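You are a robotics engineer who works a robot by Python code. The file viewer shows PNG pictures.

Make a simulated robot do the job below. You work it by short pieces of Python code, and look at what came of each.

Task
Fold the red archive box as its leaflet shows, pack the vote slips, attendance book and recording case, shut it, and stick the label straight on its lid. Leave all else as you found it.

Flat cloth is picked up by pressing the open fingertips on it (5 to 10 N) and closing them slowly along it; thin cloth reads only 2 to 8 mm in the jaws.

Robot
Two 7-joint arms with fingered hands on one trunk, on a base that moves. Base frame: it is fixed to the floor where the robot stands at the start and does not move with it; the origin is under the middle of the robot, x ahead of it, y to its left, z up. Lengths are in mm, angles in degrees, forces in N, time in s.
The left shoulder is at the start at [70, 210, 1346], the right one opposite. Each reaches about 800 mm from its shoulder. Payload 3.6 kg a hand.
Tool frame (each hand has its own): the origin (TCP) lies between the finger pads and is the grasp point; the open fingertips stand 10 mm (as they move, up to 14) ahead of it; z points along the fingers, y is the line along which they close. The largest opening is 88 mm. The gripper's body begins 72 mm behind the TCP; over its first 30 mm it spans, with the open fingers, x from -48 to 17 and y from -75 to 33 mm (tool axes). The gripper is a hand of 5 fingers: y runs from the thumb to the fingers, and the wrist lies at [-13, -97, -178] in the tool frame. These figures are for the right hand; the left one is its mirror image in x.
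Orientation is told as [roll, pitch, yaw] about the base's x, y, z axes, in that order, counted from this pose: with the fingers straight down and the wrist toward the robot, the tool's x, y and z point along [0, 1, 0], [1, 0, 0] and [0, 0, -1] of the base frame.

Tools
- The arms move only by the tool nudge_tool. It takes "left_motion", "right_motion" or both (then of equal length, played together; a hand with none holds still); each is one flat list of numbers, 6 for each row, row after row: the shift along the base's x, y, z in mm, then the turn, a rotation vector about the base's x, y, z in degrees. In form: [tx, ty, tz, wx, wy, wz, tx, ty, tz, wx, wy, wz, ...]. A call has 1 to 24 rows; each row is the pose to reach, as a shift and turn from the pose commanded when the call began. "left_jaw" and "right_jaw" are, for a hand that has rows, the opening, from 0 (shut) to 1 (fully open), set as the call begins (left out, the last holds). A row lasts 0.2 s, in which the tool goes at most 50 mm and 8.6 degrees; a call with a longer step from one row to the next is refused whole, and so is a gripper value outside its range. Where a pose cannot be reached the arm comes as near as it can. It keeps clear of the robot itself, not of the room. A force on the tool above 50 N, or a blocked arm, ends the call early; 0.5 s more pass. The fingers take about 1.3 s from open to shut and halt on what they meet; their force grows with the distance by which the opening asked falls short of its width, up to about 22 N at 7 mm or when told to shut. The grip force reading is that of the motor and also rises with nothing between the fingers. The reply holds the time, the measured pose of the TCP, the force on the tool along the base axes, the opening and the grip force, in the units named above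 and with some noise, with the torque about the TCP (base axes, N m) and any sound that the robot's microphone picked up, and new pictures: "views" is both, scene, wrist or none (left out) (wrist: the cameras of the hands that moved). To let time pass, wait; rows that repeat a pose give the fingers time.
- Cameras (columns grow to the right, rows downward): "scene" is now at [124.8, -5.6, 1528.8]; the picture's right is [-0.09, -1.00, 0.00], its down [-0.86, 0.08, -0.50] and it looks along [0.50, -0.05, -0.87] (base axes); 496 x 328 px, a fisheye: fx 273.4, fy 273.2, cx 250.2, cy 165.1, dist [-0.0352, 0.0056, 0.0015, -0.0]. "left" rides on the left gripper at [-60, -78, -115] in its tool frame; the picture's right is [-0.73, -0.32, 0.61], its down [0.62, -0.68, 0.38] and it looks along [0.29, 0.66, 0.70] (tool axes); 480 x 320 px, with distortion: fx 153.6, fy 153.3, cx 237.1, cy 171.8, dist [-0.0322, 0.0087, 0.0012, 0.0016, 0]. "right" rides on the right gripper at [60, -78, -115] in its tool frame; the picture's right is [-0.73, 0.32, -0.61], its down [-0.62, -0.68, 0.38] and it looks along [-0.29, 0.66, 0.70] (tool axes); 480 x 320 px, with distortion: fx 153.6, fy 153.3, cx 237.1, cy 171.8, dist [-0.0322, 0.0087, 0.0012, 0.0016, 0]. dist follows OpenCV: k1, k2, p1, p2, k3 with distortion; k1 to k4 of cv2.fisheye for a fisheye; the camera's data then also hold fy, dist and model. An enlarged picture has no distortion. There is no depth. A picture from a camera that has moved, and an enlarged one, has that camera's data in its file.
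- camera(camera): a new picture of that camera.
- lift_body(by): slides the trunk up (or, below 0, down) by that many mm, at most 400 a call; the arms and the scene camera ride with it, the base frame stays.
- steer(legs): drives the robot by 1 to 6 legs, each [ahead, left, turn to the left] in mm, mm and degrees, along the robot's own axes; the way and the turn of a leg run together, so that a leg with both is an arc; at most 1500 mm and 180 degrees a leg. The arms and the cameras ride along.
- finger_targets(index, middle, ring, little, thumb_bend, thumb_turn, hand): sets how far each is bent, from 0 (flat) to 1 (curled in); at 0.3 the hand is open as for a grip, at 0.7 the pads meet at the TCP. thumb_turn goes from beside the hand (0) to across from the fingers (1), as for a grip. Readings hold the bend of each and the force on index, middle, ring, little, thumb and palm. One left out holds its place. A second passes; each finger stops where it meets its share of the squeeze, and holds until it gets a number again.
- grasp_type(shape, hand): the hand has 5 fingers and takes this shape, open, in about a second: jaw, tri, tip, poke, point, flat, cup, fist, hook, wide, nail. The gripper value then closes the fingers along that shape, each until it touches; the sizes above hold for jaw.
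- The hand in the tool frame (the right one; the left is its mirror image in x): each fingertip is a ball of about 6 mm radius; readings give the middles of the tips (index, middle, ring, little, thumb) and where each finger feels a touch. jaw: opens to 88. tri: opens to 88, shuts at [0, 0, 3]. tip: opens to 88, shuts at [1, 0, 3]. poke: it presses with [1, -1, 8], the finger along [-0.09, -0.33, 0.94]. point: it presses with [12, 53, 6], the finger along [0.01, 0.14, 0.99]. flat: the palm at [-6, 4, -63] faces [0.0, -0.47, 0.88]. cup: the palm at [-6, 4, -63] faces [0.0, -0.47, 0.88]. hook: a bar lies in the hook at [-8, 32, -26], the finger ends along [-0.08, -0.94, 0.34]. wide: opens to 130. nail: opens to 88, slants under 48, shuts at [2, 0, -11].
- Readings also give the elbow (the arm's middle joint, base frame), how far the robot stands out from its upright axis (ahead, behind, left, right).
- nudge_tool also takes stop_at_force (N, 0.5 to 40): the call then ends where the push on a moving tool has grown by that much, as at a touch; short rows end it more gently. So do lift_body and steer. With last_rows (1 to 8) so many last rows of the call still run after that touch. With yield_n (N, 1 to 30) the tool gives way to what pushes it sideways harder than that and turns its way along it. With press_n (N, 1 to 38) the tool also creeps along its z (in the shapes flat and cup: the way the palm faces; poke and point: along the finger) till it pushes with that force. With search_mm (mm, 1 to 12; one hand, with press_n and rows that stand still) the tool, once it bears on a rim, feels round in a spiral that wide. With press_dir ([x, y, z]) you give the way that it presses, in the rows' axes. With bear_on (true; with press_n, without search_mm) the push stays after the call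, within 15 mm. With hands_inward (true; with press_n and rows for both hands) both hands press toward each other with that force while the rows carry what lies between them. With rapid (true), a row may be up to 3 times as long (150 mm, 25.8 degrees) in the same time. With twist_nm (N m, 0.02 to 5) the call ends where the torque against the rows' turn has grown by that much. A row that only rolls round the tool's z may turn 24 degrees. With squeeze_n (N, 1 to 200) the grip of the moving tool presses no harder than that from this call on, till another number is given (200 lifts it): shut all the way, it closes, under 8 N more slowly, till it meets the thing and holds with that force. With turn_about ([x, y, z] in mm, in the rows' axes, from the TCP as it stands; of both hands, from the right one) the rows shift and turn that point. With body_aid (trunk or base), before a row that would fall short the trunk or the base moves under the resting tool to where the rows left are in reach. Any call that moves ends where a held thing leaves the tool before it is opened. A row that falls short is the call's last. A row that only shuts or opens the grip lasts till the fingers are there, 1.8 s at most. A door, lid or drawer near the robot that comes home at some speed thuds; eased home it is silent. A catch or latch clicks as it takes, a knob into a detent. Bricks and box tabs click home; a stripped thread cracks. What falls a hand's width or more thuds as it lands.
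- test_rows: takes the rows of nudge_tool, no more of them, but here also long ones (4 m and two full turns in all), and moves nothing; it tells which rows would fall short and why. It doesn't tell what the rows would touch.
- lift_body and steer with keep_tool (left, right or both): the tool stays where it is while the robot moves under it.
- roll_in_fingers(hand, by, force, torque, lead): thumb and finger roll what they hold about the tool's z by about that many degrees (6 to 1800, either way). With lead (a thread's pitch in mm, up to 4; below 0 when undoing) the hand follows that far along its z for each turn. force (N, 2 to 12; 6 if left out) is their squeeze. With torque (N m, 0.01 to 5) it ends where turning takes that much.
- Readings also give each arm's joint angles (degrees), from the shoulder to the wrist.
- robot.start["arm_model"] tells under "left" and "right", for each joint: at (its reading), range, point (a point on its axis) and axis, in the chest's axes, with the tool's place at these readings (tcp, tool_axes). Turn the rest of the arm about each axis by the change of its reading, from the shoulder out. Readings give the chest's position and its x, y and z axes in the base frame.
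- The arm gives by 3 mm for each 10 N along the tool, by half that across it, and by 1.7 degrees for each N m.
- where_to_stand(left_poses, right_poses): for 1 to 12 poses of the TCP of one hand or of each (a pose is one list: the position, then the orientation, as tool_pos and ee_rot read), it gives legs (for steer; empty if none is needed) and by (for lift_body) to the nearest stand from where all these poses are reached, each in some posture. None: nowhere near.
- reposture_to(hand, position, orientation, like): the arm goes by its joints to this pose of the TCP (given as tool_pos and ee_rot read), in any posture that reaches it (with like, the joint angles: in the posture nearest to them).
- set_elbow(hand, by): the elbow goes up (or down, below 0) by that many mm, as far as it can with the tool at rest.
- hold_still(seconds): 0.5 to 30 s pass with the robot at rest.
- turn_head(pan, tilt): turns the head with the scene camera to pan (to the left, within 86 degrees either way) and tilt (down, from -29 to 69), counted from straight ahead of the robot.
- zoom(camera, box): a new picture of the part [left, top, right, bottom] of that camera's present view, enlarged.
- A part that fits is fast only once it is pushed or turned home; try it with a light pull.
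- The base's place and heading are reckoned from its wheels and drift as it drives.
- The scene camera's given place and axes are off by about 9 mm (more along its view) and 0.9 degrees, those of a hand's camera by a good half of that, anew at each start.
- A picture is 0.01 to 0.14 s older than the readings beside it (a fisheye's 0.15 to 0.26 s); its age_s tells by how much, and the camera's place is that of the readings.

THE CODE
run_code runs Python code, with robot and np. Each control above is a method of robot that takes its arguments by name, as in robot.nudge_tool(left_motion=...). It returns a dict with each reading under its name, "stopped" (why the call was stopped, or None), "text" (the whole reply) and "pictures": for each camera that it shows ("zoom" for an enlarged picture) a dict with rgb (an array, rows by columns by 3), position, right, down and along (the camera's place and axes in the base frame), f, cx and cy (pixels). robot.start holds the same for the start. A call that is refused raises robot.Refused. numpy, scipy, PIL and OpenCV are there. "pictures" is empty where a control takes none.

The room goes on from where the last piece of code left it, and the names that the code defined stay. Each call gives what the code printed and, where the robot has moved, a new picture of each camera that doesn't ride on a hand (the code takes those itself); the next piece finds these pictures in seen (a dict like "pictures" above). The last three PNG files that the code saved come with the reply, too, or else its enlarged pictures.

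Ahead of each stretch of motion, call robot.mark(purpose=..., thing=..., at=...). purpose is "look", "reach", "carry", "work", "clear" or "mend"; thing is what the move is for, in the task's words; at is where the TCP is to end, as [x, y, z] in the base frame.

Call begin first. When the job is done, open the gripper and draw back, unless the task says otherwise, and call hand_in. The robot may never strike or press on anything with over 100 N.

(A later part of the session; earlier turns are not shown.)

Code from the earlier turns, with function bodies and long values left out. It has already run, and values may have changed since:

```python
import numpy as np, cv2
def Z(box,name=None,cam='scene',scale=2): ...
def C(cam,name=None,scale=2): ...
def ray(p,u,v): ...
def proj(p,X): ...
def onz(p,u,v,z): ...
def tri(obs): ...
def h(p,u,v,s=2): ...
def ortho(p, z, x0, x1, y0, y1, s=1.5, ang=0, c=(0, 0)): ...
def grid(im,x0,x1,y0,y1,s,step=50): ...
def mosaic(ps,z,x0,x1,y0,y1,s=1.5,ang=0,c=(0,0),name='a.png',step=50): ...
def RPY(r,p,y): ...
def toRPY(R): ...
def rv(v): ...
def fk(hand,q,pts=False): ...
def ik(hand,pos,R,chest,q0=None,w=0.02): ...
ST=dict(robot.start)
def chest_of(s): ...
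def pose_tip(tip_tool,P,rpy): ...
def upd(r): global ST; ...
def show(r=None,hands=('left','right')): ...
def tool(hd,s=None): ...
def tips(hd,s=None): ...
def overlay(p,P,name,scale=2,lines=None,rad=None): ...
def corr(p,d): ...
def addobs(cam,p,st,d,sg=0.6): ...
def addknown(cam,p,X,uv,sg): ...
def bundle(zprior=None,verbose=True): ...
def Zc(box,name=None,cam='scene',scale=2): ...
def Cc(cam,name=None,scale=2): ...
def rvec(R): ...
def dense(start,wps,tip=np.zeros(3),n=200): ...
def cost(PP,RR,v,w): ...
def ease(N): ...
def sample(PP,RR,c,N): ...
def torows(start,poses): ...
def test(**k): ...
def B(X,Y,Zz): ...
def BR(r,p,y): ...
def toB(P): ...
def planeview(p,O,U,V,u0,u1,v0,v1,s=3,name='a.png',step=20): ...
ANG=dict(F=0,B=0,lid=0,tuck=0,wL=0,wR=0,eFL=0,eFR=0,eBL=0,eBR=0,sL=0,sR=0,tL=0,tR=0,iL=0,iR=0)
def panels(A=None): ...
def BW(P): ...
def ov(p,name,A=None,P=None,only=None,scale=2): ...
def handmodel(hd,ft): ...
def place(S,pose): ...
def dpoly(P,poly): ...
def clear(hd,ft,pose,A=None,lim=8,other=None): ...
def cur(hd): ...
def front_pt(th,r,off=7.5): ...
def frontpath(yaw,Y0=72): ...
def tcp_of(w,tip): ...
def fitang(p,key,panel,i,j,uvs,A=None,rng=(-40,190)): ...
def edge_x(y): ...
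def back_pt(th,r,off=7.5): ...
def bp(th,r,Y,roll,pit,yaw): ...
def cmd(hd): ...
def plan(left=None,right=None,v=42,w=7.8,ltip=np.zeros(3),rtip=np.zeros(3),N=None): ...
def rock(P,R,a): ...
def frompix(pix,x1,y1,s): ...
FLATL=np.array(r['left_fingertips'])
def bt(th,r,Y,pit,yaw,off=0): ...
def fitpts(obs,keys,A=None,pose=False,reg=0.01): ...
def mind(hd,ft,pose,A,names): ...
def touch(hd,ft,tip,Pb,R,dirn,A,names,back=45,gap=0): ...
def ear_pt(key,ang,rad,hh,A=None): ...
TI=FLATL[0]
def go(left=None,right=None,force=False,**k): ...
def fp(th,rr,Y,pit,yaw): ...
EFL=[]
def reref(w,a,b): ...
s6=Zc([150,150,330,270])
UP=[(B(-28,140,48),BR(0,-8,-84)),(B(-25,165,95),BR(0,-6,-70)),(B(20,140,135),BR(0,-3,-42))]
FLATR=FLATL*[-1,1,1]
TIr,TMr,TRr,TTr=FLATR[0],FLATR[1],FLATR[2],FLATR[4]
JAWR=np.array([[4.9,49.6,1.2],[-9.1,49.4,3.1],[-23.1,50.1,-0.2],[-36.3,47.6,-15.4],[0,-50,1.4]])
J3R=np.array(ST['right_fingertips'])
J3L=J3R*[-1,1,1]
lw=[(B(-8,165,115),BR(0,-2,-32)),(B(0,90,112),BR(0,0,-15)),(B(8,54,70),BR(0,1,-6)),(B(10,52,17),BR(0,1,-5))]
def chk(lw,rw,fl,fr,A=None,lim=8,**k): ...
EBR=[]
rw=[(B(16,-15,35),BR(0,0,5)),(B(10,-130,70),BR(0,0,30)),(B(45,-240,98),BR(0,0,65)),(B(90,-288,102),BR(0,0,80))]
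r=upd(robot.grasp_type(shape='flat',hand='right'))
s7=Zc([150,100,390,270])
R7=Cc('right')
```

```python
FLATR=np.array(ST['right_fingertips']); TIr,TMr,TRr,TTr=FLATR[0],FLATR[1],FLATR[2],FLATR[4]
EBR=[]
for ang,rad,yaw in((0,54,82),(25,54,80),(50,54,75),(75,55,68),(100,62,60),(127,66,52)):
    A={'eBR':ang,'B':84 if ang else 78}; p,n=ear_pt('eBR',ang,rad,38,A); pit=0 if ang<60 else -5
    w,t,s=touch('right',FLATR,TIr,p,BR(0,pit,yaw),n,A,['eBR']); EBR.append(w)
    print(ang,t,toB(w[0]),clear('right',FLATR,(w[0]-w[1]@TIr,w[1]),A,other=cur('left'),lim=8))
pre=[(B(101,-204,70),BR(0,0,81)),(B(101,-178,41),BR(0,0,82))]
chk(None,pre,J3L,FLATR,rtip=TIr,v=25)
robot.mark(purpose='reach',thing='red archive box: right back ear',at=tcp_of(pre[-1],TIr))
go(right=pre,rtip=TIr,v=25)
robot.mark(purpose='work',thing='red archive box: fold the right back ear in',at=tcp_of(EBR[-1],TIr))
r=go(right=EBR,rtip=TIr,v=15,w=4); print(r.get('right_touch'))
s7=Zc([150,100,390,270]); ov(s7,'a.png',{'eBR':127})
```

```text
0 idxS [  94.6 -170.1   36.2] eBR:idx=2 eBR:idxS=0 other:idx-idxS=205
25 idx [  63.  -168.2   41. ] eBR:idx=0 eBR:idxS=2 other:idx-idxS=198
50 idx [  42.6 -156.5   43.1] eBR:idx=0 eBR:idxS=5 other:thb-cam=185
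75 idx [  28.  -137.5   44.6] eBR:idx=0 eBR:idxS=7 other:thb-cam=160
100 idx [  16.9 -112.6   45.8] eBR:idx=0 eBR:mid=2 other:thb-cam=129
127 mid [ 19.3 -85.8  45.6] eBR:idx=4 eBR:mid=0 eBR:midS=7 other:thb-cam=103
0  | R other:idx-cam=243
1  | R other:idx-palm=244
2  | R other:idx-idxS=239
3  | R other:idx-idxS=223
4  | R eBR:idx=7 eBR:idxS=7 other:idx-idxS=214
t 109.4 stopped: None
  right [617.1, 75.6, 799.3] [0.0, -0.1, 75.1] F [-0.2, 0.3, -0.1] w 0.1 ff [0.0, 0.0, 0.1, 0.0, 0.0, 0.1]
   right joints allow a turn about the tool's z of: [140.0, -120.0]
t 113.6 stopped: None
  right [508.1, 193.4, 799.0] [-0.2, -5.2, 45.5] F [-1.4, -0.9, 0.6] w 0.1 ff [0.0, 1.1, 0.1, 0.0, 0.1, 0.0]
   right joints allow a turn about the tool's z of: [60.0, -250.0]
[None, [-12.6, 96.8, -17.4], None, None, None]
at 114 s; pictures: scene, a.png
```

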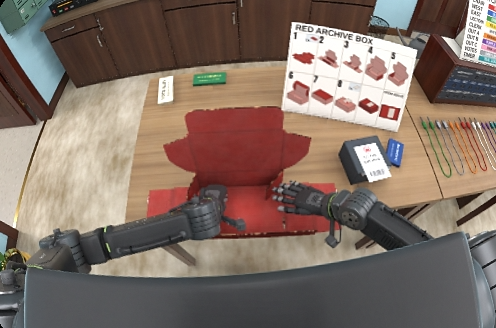

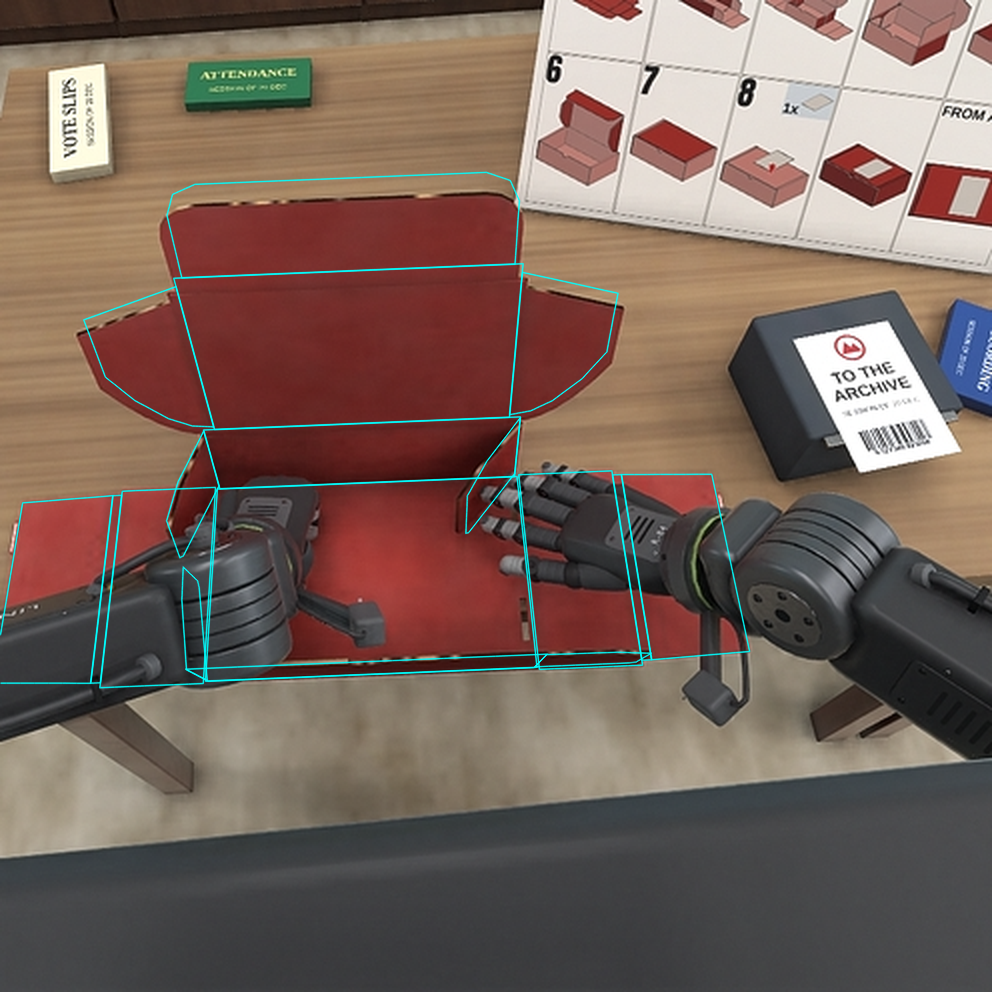

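```python
ANG.update(B=81,eBR=80)
EFR=[]
for ang,rad,yaw,tipk in((0,50,50,TRr),(25,50,55,TRr),(50,50,63,TMr),(75,52,72,TMr),(100,56,80,TIr),(126,56,86,TIr)):
    A={'eFR':ang,'F':84}; p,n=ear_pt('eFR',ang,rad,38,A); R=BR(0,-7,yaw)
    w,t,s=touch('right',FLATR,tipk,p,R,n,A,['eFR']); w=(w[0]+R@(TIr-tipk),R); EFR.append(w)
    print(ang,t,toB(w[0]),clear('right',FLATR,(w[0]-w[1]@TIr,w[1]),A,other=cur('left'),lim=6))
RD=[(B(8,-130,46),BR(0,-5,54)),(B(-8,-196,46),BR(0,-5,60)),(B(-60,-212,45),BR(0,-6,60)),(B(-118,-200,43),BR(0,-7,54)),(EFR[0][0]+B(-10,-6,0)-B(0,0,0),EFR[0][1])]
chk(None,RD,J3L,FLATR,rtip=TIr,v=25)
test(right=RD+EFR,rtip=TIr)
```

```text
0 lit [-113.4 -139.2   43. ] eFR:ring=0 eFR:lit=0 eFR:ringS=2 eFR:litS=1 other:idx-cam=141
25 ring [ -93.4 -140.1   45.4] eFR:mid=2 eFR:ring=0 eFR:ringS=2 other:idx-cam=138
50 mid [ -64.9 -149.5   50.9] eFR:mid=0 eFR:ring=4 other:idx-cam=143
75 mid [ -50.6 -135.4   52.4] eFR:idx=4 eFR:mid=0 other:idx-cam=132
100 idx [ -22.8 -113.7   45.2] eFR:idx=0 eFR:mid=3 eBR:ring=-8 eBR:ringS=-8 other:idx-cam=126
126 idx [-29.5 -89.1  44.5] eFR:idx=0 eBR:lit=1 eBR:ringS=4 eBR:litS=-5 other:idx-cam=107
0  | R eBR:mid=5 eBR:ring=-7 eBR:idxS=6 eBR:midS=-9 eBR:ringS=-6 other:thb-cam=111
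1  | R eBR:idx=-2 eBR:mid=-5 eBR:idxS=-2 eBR:midS=-1 other:thb-cam=128
2  | R eBR:idx=7 other:thb-cam=147
3  | R other:thb-cam=167
4  | R other:thb-cam=188
5  | R other:idx-cam=199
6  | R other:idx-cam=201
7  | R other:idx-cam=202
8  | R other:idx-cam=201
9  | R other:idx-cam=200
10  | R other:idx-cam=190
11  | R other:idx-cam=171
12  | R other:idx-cam=157
13  | R other:idx-cam=149
14 rows: every row is in reach
right fingertips at the last pose, as now bent (base frame): [[510.0, 254.0, 822.0], [530.0, 264.0, 825.0], [547.0, 252.0, 827.0], [561.0, 230.0, 835.0], [479.0, 227.0, 842.0]]
at 114 s; pictures: scene
```

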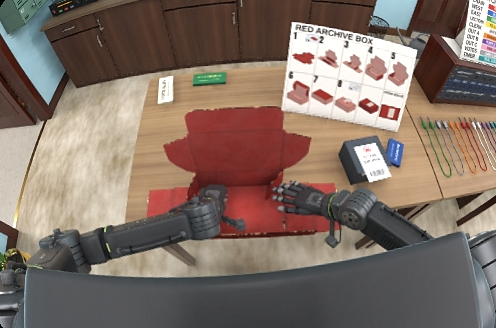

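```python
robot.mark(purpose='reach',thing='red archive box: right front ear',at=tcp_of(RD[-1],TIr))
go(right=RD,rtip=TIr,v=28,w=5)
robot.mark(purpose='work',thing='red archive box: fold the right front ear in',at=tcp_of(EFR[-1],TIr))
r=go(right=EFR,rtip=TIr,v=15,w=4); print(r.get('right_touch'))
print('edge X',[toB([edge_x(y),y,780]).round(1) for y in(90,120,150,560,590,610)])
def side_pt(s,phi,beta,d,off=7.5):
    """point on the outer face of the inner panel, d from its hinge; returns Y,Z and inward normal"""
    a=np.radians(phi); b1=np.radians(phi+beta/2); b=np.radians(phi+beta)
    y=119.5+73.5*np.cos(a)+7*np.cos(b1)+d*np.cos(b)+off*np.sin(b); z=1.5+73.5*np.sin(a)+7*np.sin(b1)+d*np.sin(b)-off*np.cos(b)
    return s*y,z,np.array([0,-s*np.sin(b),np.cos(b)])
def sideA(n,phi,beta): return {'s'+n:phi,'t'+n:beta/2,'i'+n:beta/2}
SA=[]
for phi,beta,d,X,pit,yaw in((-3,0,36,-60,-24,45),(8,5,36,-58,-24,46),(22,14,36,-50,-23,50),(40,24,38,-35,-22,58),(60,28,42,-20,-21,68),(78,30,48,-10,-20,78),(90,36,54,-6,-20,86),(91,50,56,-5,-20,90)):
    y,z,nn=side_pt(-1,phi,beta,d,0); A=sideA('R',phi,beta); R=BR(0,pit,yaw)
    w,t,s=touch('right',FLATR,TMr,(X,y,z),R,nn,A,['iR','tR','sR']); SA.append(w)
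    print(phi,beta,t,s,toB(w[0]),clear('right',FLATR,(w[0]-w[1]@TMr,w[1]),A,other=cur('left'),lim=8))
```

```text
t 116.6 stopped: None
  right [359.4, 150.5, 795.4] [0.4, -6.7, 43.4] F [0.0, -0.3, 1.3] w 0.1 ff [0.0, 0.0, 0.0, 0.0, 0.0, 0.1]
   right joints allow a turn about the tool's z of: [130.0, -50.0]
t 120.1 stopped: None
  right [504.1, 182.3, 797.4] [-0.3, -7.1, 79.0] F [-0.4, -1.5, -0.2] w 0.1 ff [0.9, 0.0, 0.4, 0.0, 0.0, 0.0]
   right joints allow a turn about the tool's z of: [70.0, -210.0]
[[13.5, 85.9, -20.2], None, None, None, None]
edge X [array([ -28.3, -258.3,   -0.2]), array([ -29.4, -228.2,   -0.2]), array([ -30.5, -198.2,   -0.2]), array([-45.7, 212.9,  -0.2]), array([-46.8, 243. ,  -0.2]), array([-47.6, 263. ,  -0.2])]
-3 0 ringS -32.0 [ -60.  -234.2  -36.6] iR:ringS=0 other:idx-cam=252
8 5 ringS -19.0 [ -58.  -238.5    2.6] iR:idx=5 iR:mid=5 iR:ring=5 iR:idxS=8 iR:midS=1 iR:ringS=0 other:idx-cam=234
22 14 idx -16.5 [ -50.  -232.6   40.2] iR:idx=0 iR:mid=6 iR:idxS=3 iR:midS=6 other:idx-cam=214
40 24 idx -14.0 [ -35.  -209.4   82.3] iR:idx=0 iR:mid=7 iR:idxS=6 other:idx-cam=183
60 28 idx -8.5 [ -20.  -168.1  113.6] iR:idx=0 iR:mid=1 other:idx-cam=143
78 30 mid -7.5 [ -10.  -126.7  128.4] iR:idx=4 iR:mid=0 other:idx-cam=109
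90 36 mid -7.5 [ -6.  -91.7 129.8] iR:mid=0 other:idx-cam=82
91 50 mid -7.0 [ -5. -76. 122.] iR:mid=0 iR:ring=6 other:idx-cam=70
at 120 s; pictures: scene
```

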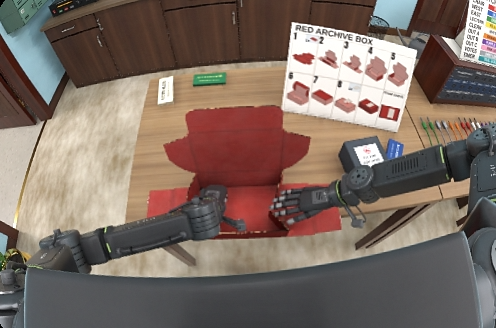

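```python
ANG.update(eFR=82)
UN=[(B(-20,-140,46),BR(0,-8,82)),(B(-70,-195,40),BR(0,-14,66)),(B(-108,-228,5),BR(0,-21,50)),(B(-98,-236,-30),BR(0,-24,45)),(B(-61,-234,-36),BR(0,-24,45))]
chk(None,UN,J3L,FLATR,rtip=TMr,v=25,lim=6)
robot.mark(purpose='reach',thing='red archive box: right side wall',at=tcp_of(UN[-1],TMr))
go(right=UN,rtip=TMr,v=28,w=6)
s7=Zc([170,120,350,260]); ov(s7,'a.png')
L7=Cc('left'); ov(L7,'b.png')
```

```text
0  | R eFR:idx=4 eFR:idxS=-7 eFR:midS=-6 eBR:lit=-6 eBR:ringS=4 eBR:litS=-6 other:idx-cam=113
1  | R eFR:idx=-6 eFR:mid=-7 eFR:idxS=3 eFR:midS=-4 eBR:ring=2 other:idx-cam=128
2  | R other:idx-cam=143
3  | R other:idx-cam=156
4  | R other:idx-cam=169
5  | R other:idx-cam=181
6  | R other:idx-cam=196
7  | R other:idx-cam=211
8  | R other:idx-cam=228
9  | R other:idx-cam=243
10  | R other:idx-cam=253
11  | R other:idx-cam=252
12  | R other:idx-cam=251
t 123.5 stopped: None
  right [395.6, 79.6, 699.1] [0.1, -24.0, 38.3] F [0.6, 0.4, -0.1] w 0.1 ff [0.0, 0.0, 0.1, 0.0, 0.0, 0.1]
   right joints allow a turn about the tool's z of: [100.0, -270.0]
at 124 s; pictures: scene, a.png, b.png
```

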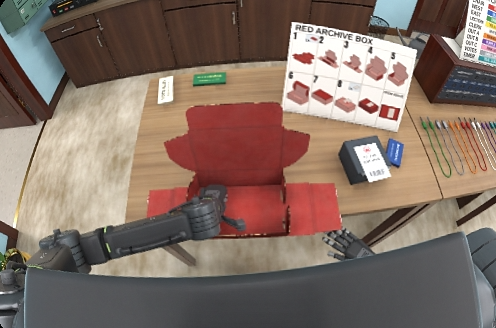

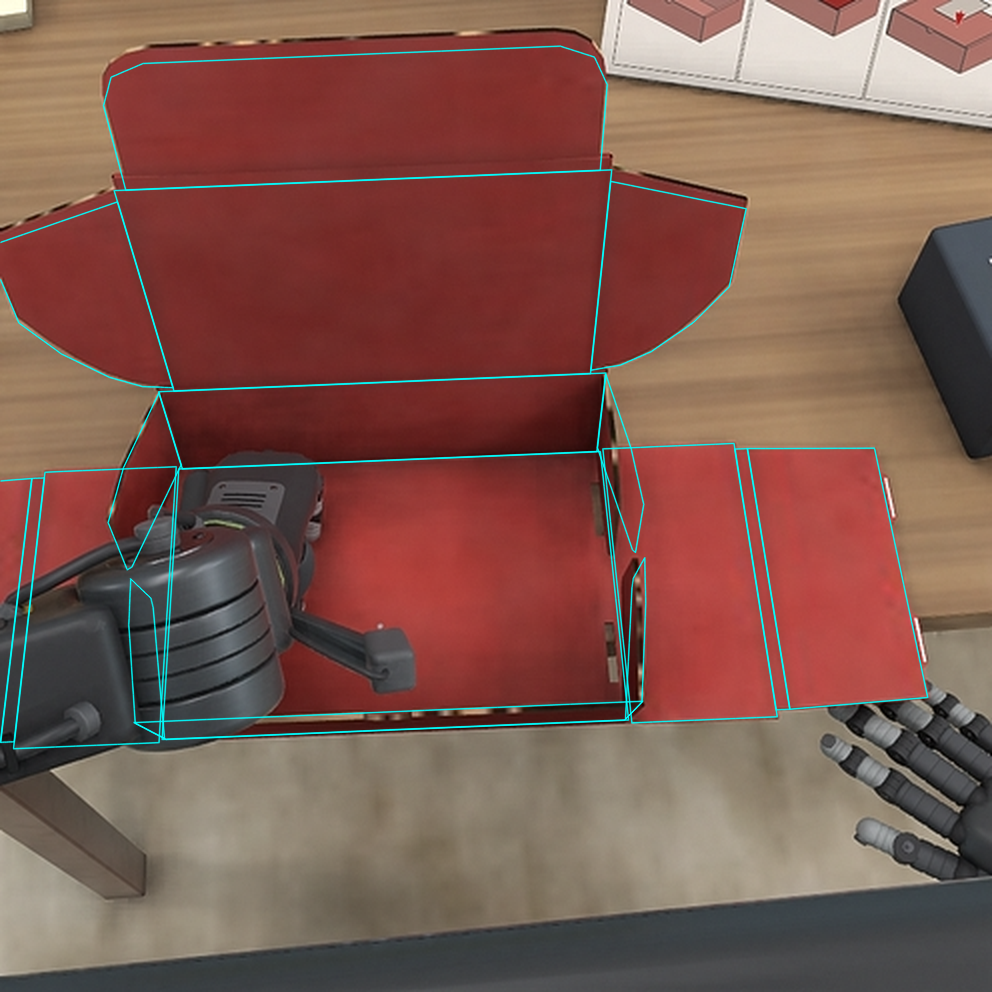

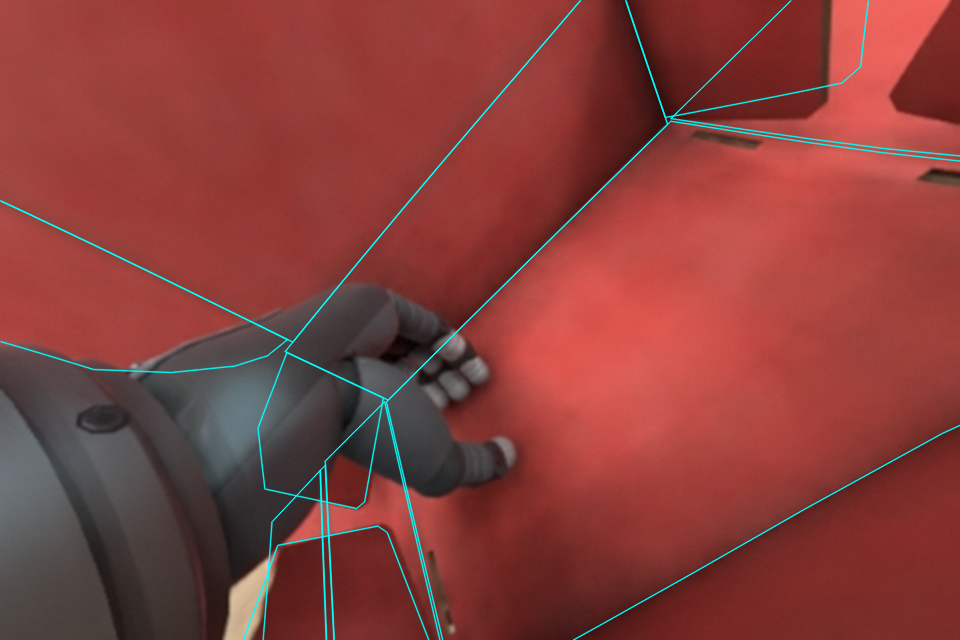

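```python
ANG.update(eBR=93,eFR=87,B=79,F=81)
robot.mark(purpose='work',thing='red archive box: fold the right side wall up',at=tcp_of(SA[6],TMr))
r=go(right=SA[1:7],rtip=TMr,v=15,w=4); print(r.get('right_touch')); show()
A=sideA('R',90,36)
s7=Zc([170,120,350,260]); ov(s7,'a.png',A)
L7=Cc('left'); ov(L7,'b.png',A)
R7b=Cc('right'); ov(R7b,'c.png',A)
```

```text
t 127.9 stopped: None
  right [510.5, 178.0, 872.6] [-0.4, -20.1, 79.2] F [-1.2, -0.2, 0.4] w 0.1 ff [0.1, 1.6, 0.1, 0.0, 0.1, 0.1]
   right joints allow a turn about the tool's z of: [20.0, -210.0]
[None, [-8.5, 90.2, -10.5], None, None, None]
t 127.9 stopped: None
  left [564.6, 392.2, 793.5] [-0.1, 0.4, -11.7] F [2.6, -0.7, 17.0] w 31.0 ff [10.7, 1.4, 0.0, 0.1, 5.2, 0.1]
  right [510.5, 178.0, 872.6] [-0.4, -20.1, 79.2] F [-1.2, -0.2, 0.4] w 0.1 ff [0.1, 1.6, 0.1, 0.0, 0.1, 0.1]
at 128 s; pictures: scene, a.png, b.png, c.png
```

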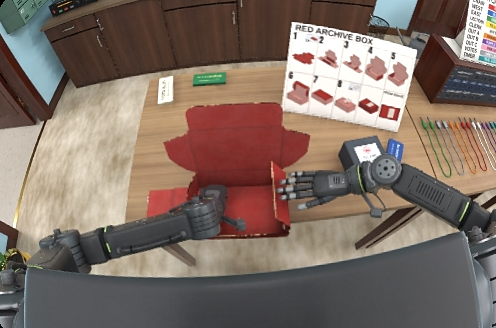

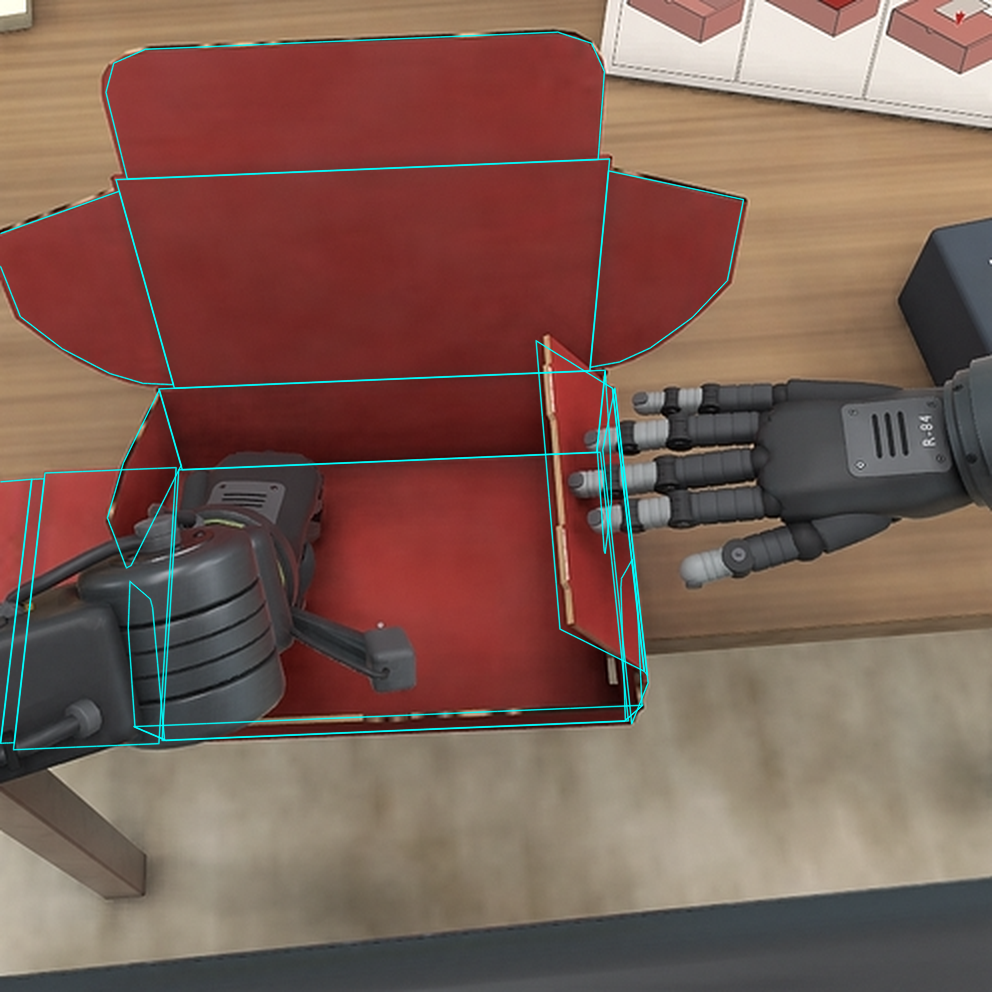

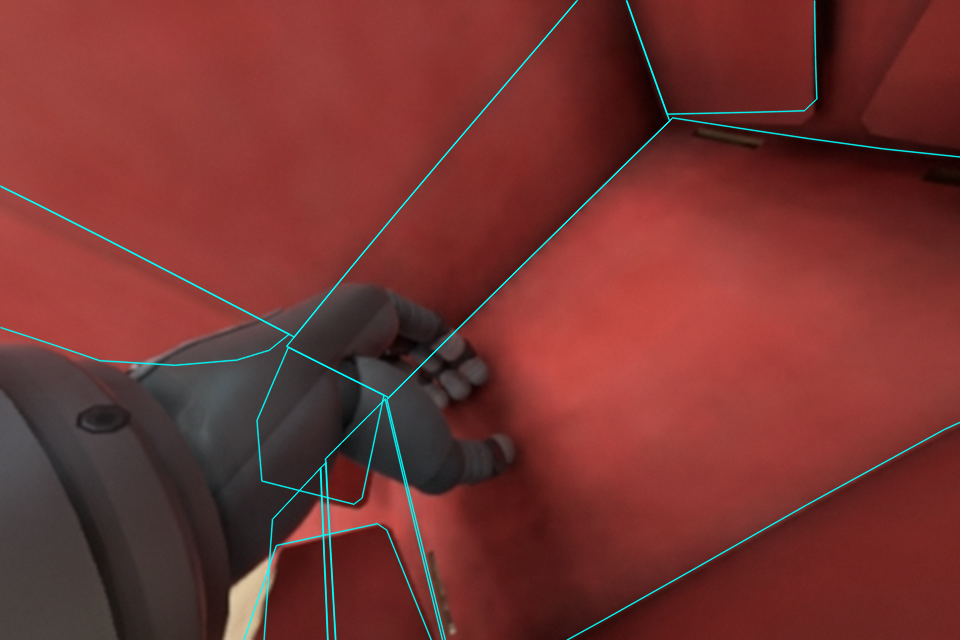

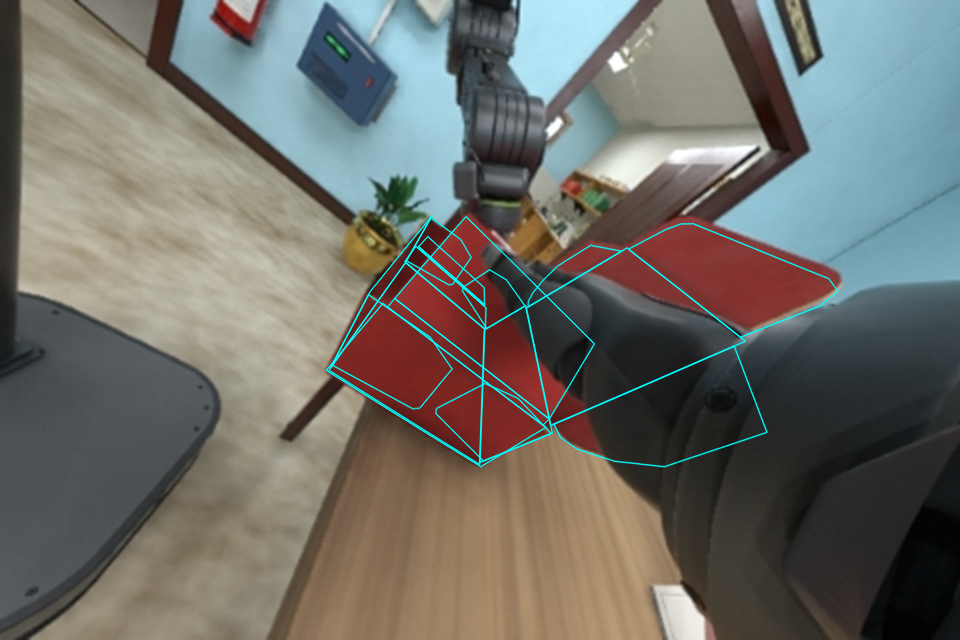

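```python
def jawtips(hd,j):
    y=6+44*j; t=np.array([[4.7,y-0.5,3],[-9,y+0.5,3.2],[-23,y,0],[-36,y,-11],[0,-y-0.5,2.5]]); 
    return t*[-1,1,1] if hd=='left' else t
def rollpose(hd,j,beta,pit,gap=None,d=None,X=-12,phi=90):
    n='L' if hd=='left' else 'R'; s=1 if hd=='left' else -1; ft=jawtips(hd,j); R=BR(0,pit,-90*s); A=sideA(n,phi,beta)
    def at(d):
        y,z,nn=side_pt(s,phi,beta,d,7.5); P=B(X+9,y,z); return (P-R@ft[1],R)
    if d is None:
        ds=np.arange(22,62,0.5); g=[s*toB(at(x)[0]+R@ft[4])[1]-121-7.5 for x in ds]; d=ds[np.argmin(np.abs(np.array(g)-gap))]
    pose=at(d); print(f'j{j} b{beta} d{d} TCP',toB(pose[0]),'mid',toB(pose[0]+R@ft[1]),'thb',toB(pose[0]+R@ft[4]),clear(hd,ft,pose,A,lim=5,other=cur('left' if hd=='right' else 'right')))
    return pose
S1=[rollpose('right',0.72,b,p,d=d) for b,p,d in((45,-26,42),(62,-25,46),(80,-24,49))]+[rollpose('right',0.72,100,-23,gap=4)]
S2=[rollpose('right',0.56,114,-18,gap=1),rollpose('right',0.56,130,-12,gap=5)]
S3=[rollpose('right',0.36,142,-8,gap=1),rollpose('right',0.36,156,-4,gap=5)]
S4=[rollpose('right',0.15,180,0,d=52)]
```

```text
j0.72 b45 d42 TCP [ -12.  -128.1  102.6] mid [ -3.  -92.4 116.5] thb [ -12.  -161.4   83.6] iR:idx=1 iR:mid=0 iR:ring=3 other:idxS-cam=84
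j0.72 b62 d46 TCP [ -12.  -114.8   96. ] mid [ -3.  -78.8 109.2] thb [ -12.  -148.3   77.6] iR:idx=0 iR:mid=0 iR:ring=3 other:idxS-cam=73
j0.72 b80 d49 TCP [ -12.  -104.2   83.7] mid [ -3.  -68.   96.3] thb [ -12.  -138.1   65.8] iR:idx=0 iR:mid=0 iR:ring=3 other:idxS-cam=68
j0.72 b100 d51.5 TCP [-12.  -98.5  66. ] mid [ -3.  -62.1  77.9] thb [ -12.  -132.7   48.8] eFR:thb=5 sR:thb=5 iR:idx=0 iR:mid=0 iR:ring=2 other:idxS-cam=69
j0.56 b114 d44.5 TCP [ -12.  -100.5   61. ] mid [ -3.  -69.9  67.6] thb [ -12.  -129.4   49. ] eFR:thb=1 sR:thb=1 iR:idx=-1 iR:mid=0 iR:ring=2 other:idxS-cam=71
j0.56 b130 d47.0 TCP [ -12.  -103.5   50.1] mid [ -3.  -72.3  53.5] thb [ -12.  -133.4   41.2] iR:idx=-1 iR:mid=0 iR:ring=2 other:idxS-cam=76
j0.36 b142 d35.5 TCP [ -12.  -107.7   54. ] mid [ -3.  -85.1  53.9] thb [ -12.  -129.5   48.4] eFR:thb=1 sR:thb=1 iR:idx=-1 iR:mid=0 iR:ring=1 other:idxS-cam=79
j0.36 b156 d41.5 TCP [ -12.  -111.4   43.2] mid [ -3.  -88.9  41.6] thb [ -12.  -133.5   39.2] iR:idx=-1 iR:mid=0 iR:ring=1 iR:lit=4 other:palm-cam=83
j0.15 b180 d52 TCP [ -12.  -118.1   26.2] mid [  -3. -105.   23.] thb [ -12.  -131.2   23.7] eFR:thb=3 eBR:mid=5 eBR:ring=-1 eBR:lit=0 sR:thb=3 iR:idx=-1 iR:mid=0 iR:ring=-1 iR:lit=-1 other:palm-cam=89
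at 128 s; pictures: none, as the robot has not moved
```

```python
robot.mark(purpose='work',thing='red archive box: roll the right inner wall over',at=S1[-1][0].tolist())
r=go(right=SA[7:],rtip=TMr,v=12,w=4)
r=upd(robot.grasp_type(shape='jaw',hand='right')); show(r,('right',)); print(toB(tips('right')))
s7=Zc([200,150,320,250]); ov(s7,'a.png',sideA('R',90,20))
S0=[(B(-12,-150,104),BR(0,-25,90))]
r=go(right=S0+S1,v=12,w=4,right_jaw=0.72); print(r.get('right_touch'),toB(tips('right'))); show()
A=sideA('R',90,100)
s7=Zc([200,150,320,250]); ov(s7,'b.png',A)
R7b=Cc('right'); ov(R7b,'c.png',A)
```

```text
t 129.1 stopped: None
  right [514.6, 197.0, 862.6] [0.2, -19.8, 83.4] F [-0.3, -1.2, 0.7] w 0.1 ff [0.0, 1.1, 0.1, 0.0, 0.0, 0.0]
   right joints allow a turn about the tool's z of: [30.0, -210.0]
t 130.0 stopped: None
  right [516.2, 197.2, 863.8] [0.2, -20.2, 83.3] F [-0.4, -1.0, 5.0] w 84.2 ff [0.1, 3.7, 0.0, 0.0, 0.0, 0.0]
[[ -18.7  -99.3  100.6]
 [  -4.8  -91.   104.2]
 [  10.7  -96.9  104.3]
 [  24.1 -106.3  118.9]
 [ -21.4 -188.8   66.2]]
t 132.7 stopped: None
  right [522.9, 250.9, 848.9] [0.0, -23.2, 83.5] F [-0.4, -0.7, 2.6] w 64.6 ff [0.7, 2.2, 0.1, 0.0, 0.0, 0.0]
   right joints allow a turn about the tool's z of: [20.0, -220.0]
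[[5.3, 35.4, 7.6], [-12.7, 40.0, 9.9], None, None, None] [[ -18.9  -58.3   80.8]
 [  -4.4  -57.4   81.3]
 [   9.7  -58.6   83.5]
 [  22.7  -62.6   95.9]
 [ -12.5 -127.5   51. ]]
t 132.7 stopped: None
  left [564.7, 391.6, 792.6] [0.0, 0.1, -11.8] F [1.6, 0.8, 18.0] w 30.1 ff [9.4, 7.7, 0.0, 0.0, 0.8, 0.0]
  right [522.9, 250.9, 848.9] [0.0, -23.2, 83.5] F [-0.4, -0.7, 2.6] w 64.6 ff [0.7, 2.2, 0.1, 0.0, 0.0, 0.0]
at 133 s; pictures: scene, a.png, b.png, c.png
```

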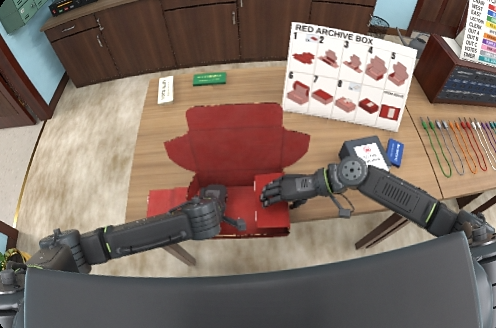

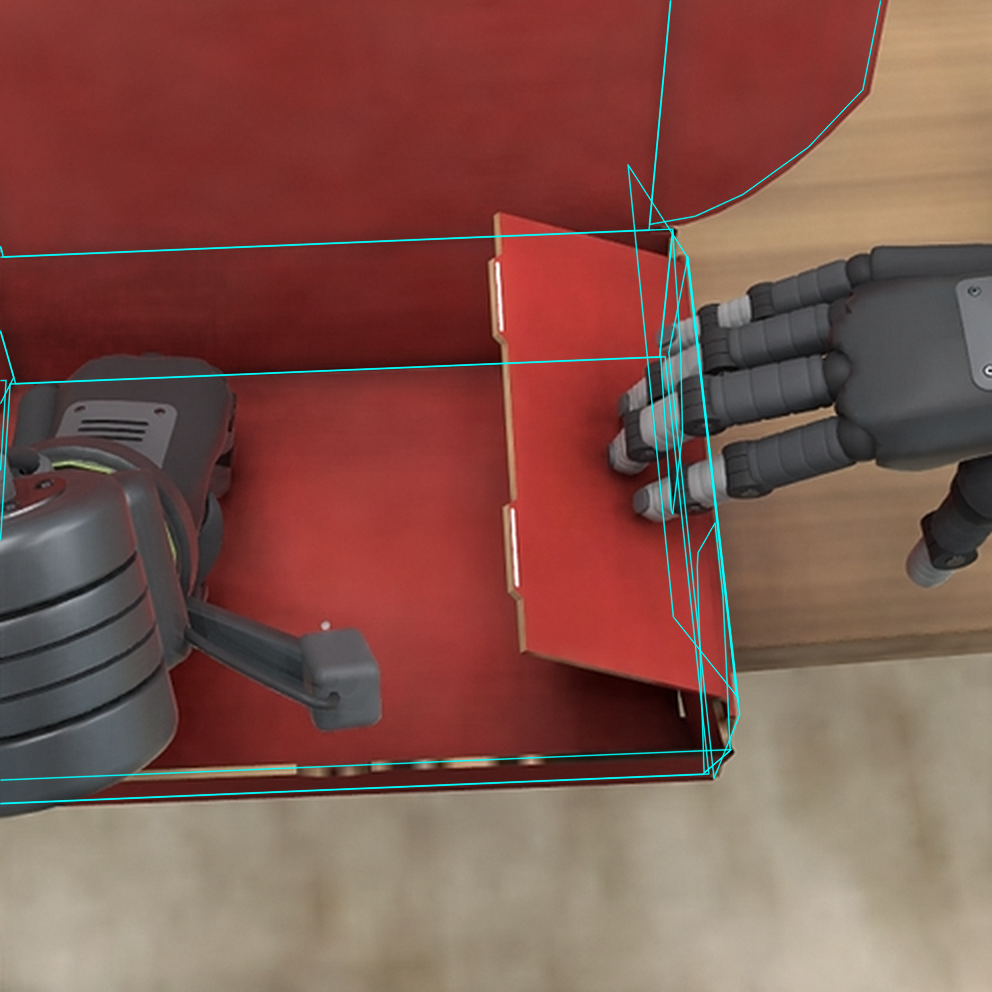

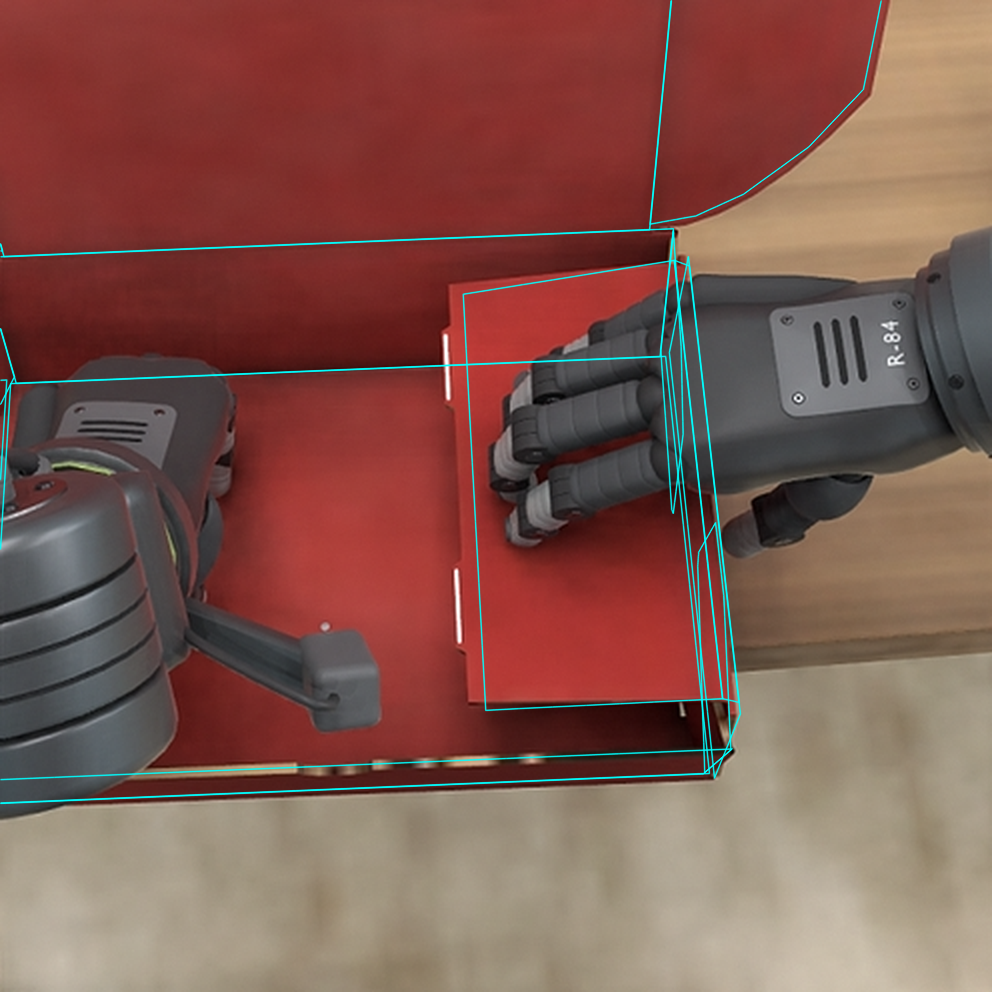

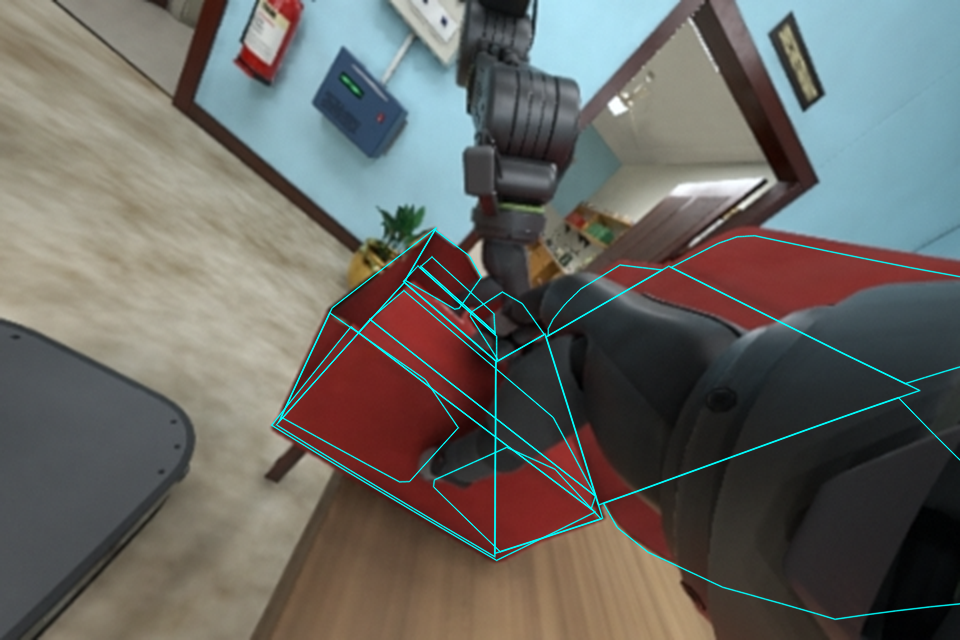

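```python
robot.mark(purpose='work',thing='red archive box: fold the right inner wall down',at=S3[-1][0].tolist())
r=go(right=S2,v=8,w=4,right_jaw=0.56); print(r.get('right_touch'),toB(tips('right'))[[1,4]])
r=go(right=S3,v=8,w=4,right_jaw=0.36); print(r.get('right_touch'),toB(tips('right'))[[1,4]]); show()
A=sideA('R',90,156)
s7=Zc([200,150,320,250]); ov(s7,'b.png',A)
L7=Cc('left'); ov(L7,'a.png',A)
```

```text
t 134.2 stopped: None
  right [525.1, 242.3, 829.5] [0.0, -12.2, 83.4] F [-0.9, 1.6, 1.9] w 50.5 ff [1.4, 1.3, 0.1, 0.0, 0.0, 0.0]
   right joints allow a turn about the tool's z of: [130.0, -220.0]
[[5.1, 27.3, 5.9], [-8.6, 29.2, 8.2], None, None, None] [[  -1.5  -71.    53.2]
 [ -10.3 -133.1   39.4]]
t 135.7 stopped: None
  right [521.1, 235.8, 824.6] [-0.3, -4.1, 83.1] F [0.8, 2.6, 2.7] w 37.0 ff [2.4, 1.2, 0.0, 0.1, 0.6, 0.0]
   right joints allow a turn about the tool's z of: [130.0, -210.0]
[[4.9, 25.2, 6.2], [-9.4, 24.6, 6.0], None, None, [-0.6, -10.8, 1.5]] [[  -4.3  -80.7   43.8]
 [ -13.4 -127.1   41.5]]
t 135.7 stopped: None
  left [563.9, 391.8, 793.3] [-0.1, 0.2, -11.8] F [-0.3, -0.6, 17.9] w 32.5 ff [12.8, 3.8, 0.0, 0.0, 0.7, 0.0]
  right [521.1, 235.8, 824.6] [-0.3, -4.1, 83.1] F [0.8, 2.6, 2.7] w 37.0 ff [2.4, 1.2, 0.0, 0.1, 0.6, 0.0]
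at 136 s; pictures: scene, b.png, a.png
```

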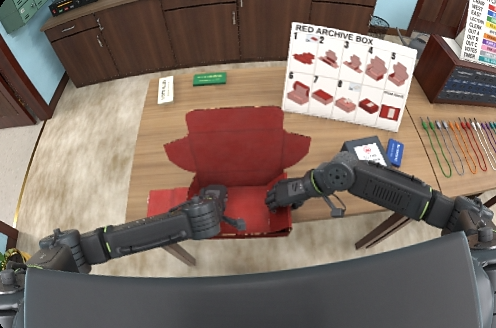

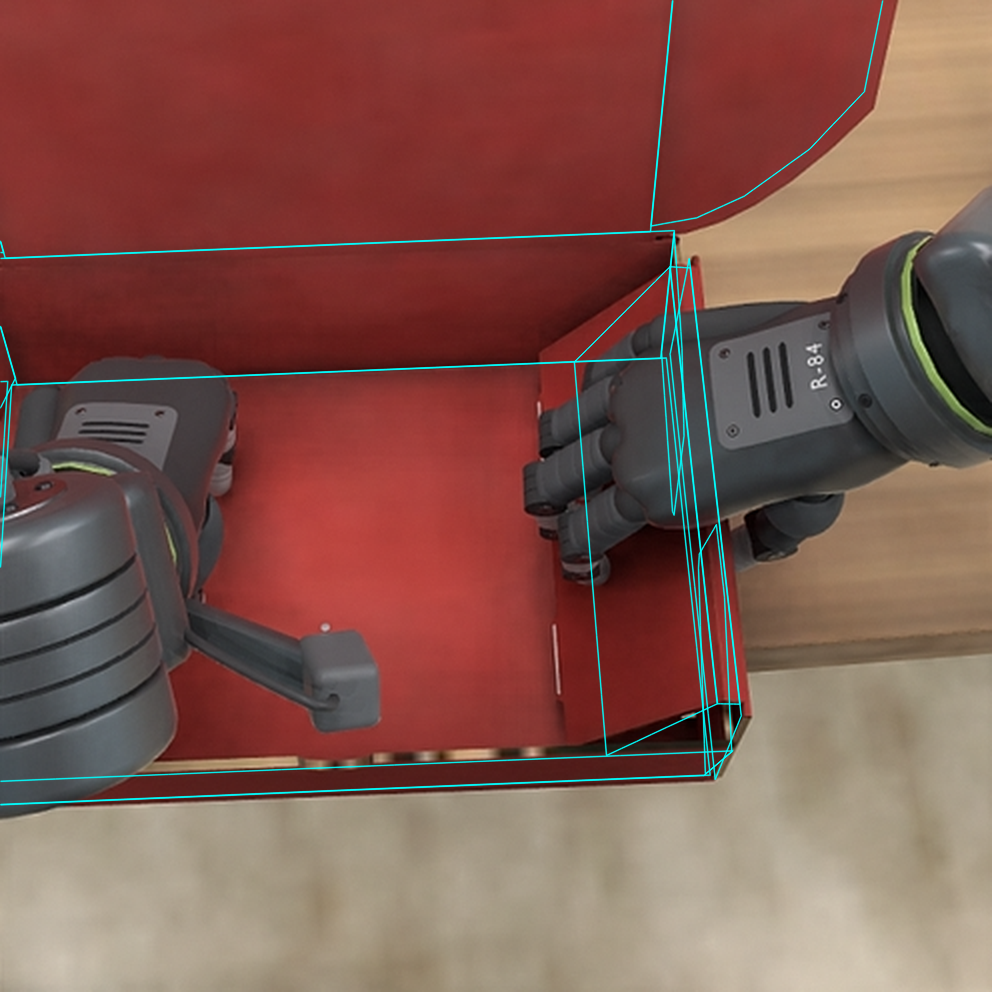

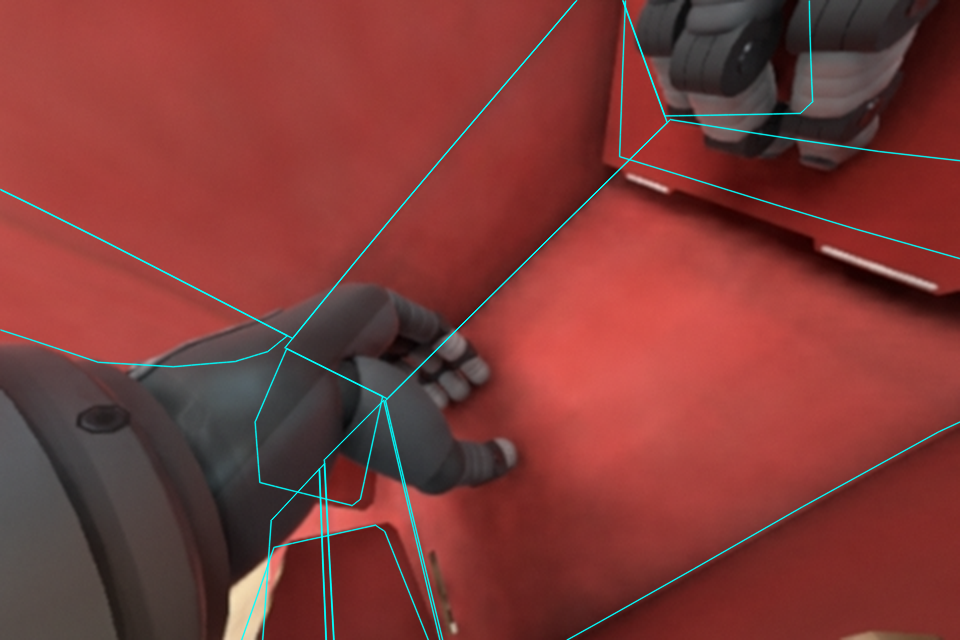

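```python
S4=[(B(-12,-114,36),BR(0,-2,90)),(B(-12,-116,27),BR(0,0,90))]
robot.mark(purpose='work',thing='red archive box: press the right tabs home',at=S4[-1][0].tolist())
r=go(right=S4,v=6,w=4,right_jaw=0.0,squeeze_n=18,hold=3); print(r.get('right_touch'),toB(tips('right'))); show()
A=sideA('R',90,180)
s7=Zc([200,150,320,250]); ov(s7,'b.png',A)
L7=Cc('left','a.png'); Lz=Zc([300,20,480,140],'c.png',cam='left')
```

```text
t 138.6 stopped: None
  right [522.9, 232.3, 815.4] [0.0, -0.1, 83.3] F [-2.8, -5.2, 19.9] w 25.5 ff [9.7, 2.6, 1.3, 0.0, 16.1, 0.0]
   right joints allow a turn about the tool's z of: [130.0, -200.0]
[[4.3, 14.8, 2.3], [-8.3, 14.3, 3.8], [-23.5, 13.5, 1.3], None, [1.8, -6.4, 0.5]] [[ -16.2  -95.2   32.8]
 [  -2.5  -93.9   33.5]
 [  11.6  -95.5   35.6]
 [  24.1  -93.5   44.7]
 [ -12.2 -123.7   35.2]]
t 138.6 stopped: None
  left [563.6, 392.2, 793.7] [0.1, 0.1, -11.7] F [3.0, -0.4, 15.9] w 31.9 ff [4.0, 8.9, 0.0, 0.0, 3.3, 0.1]
  right [522.9, 232.3, 815.4] [0.0, -0.1, 83.3] F [-2.8, -5.2, 19.9] w 25.5 ff [9.7, 2.6, 1.3, 0.0, 16.1, 0.0]
at 139 s; pictures: scene, b.png, a.png, c.png
```

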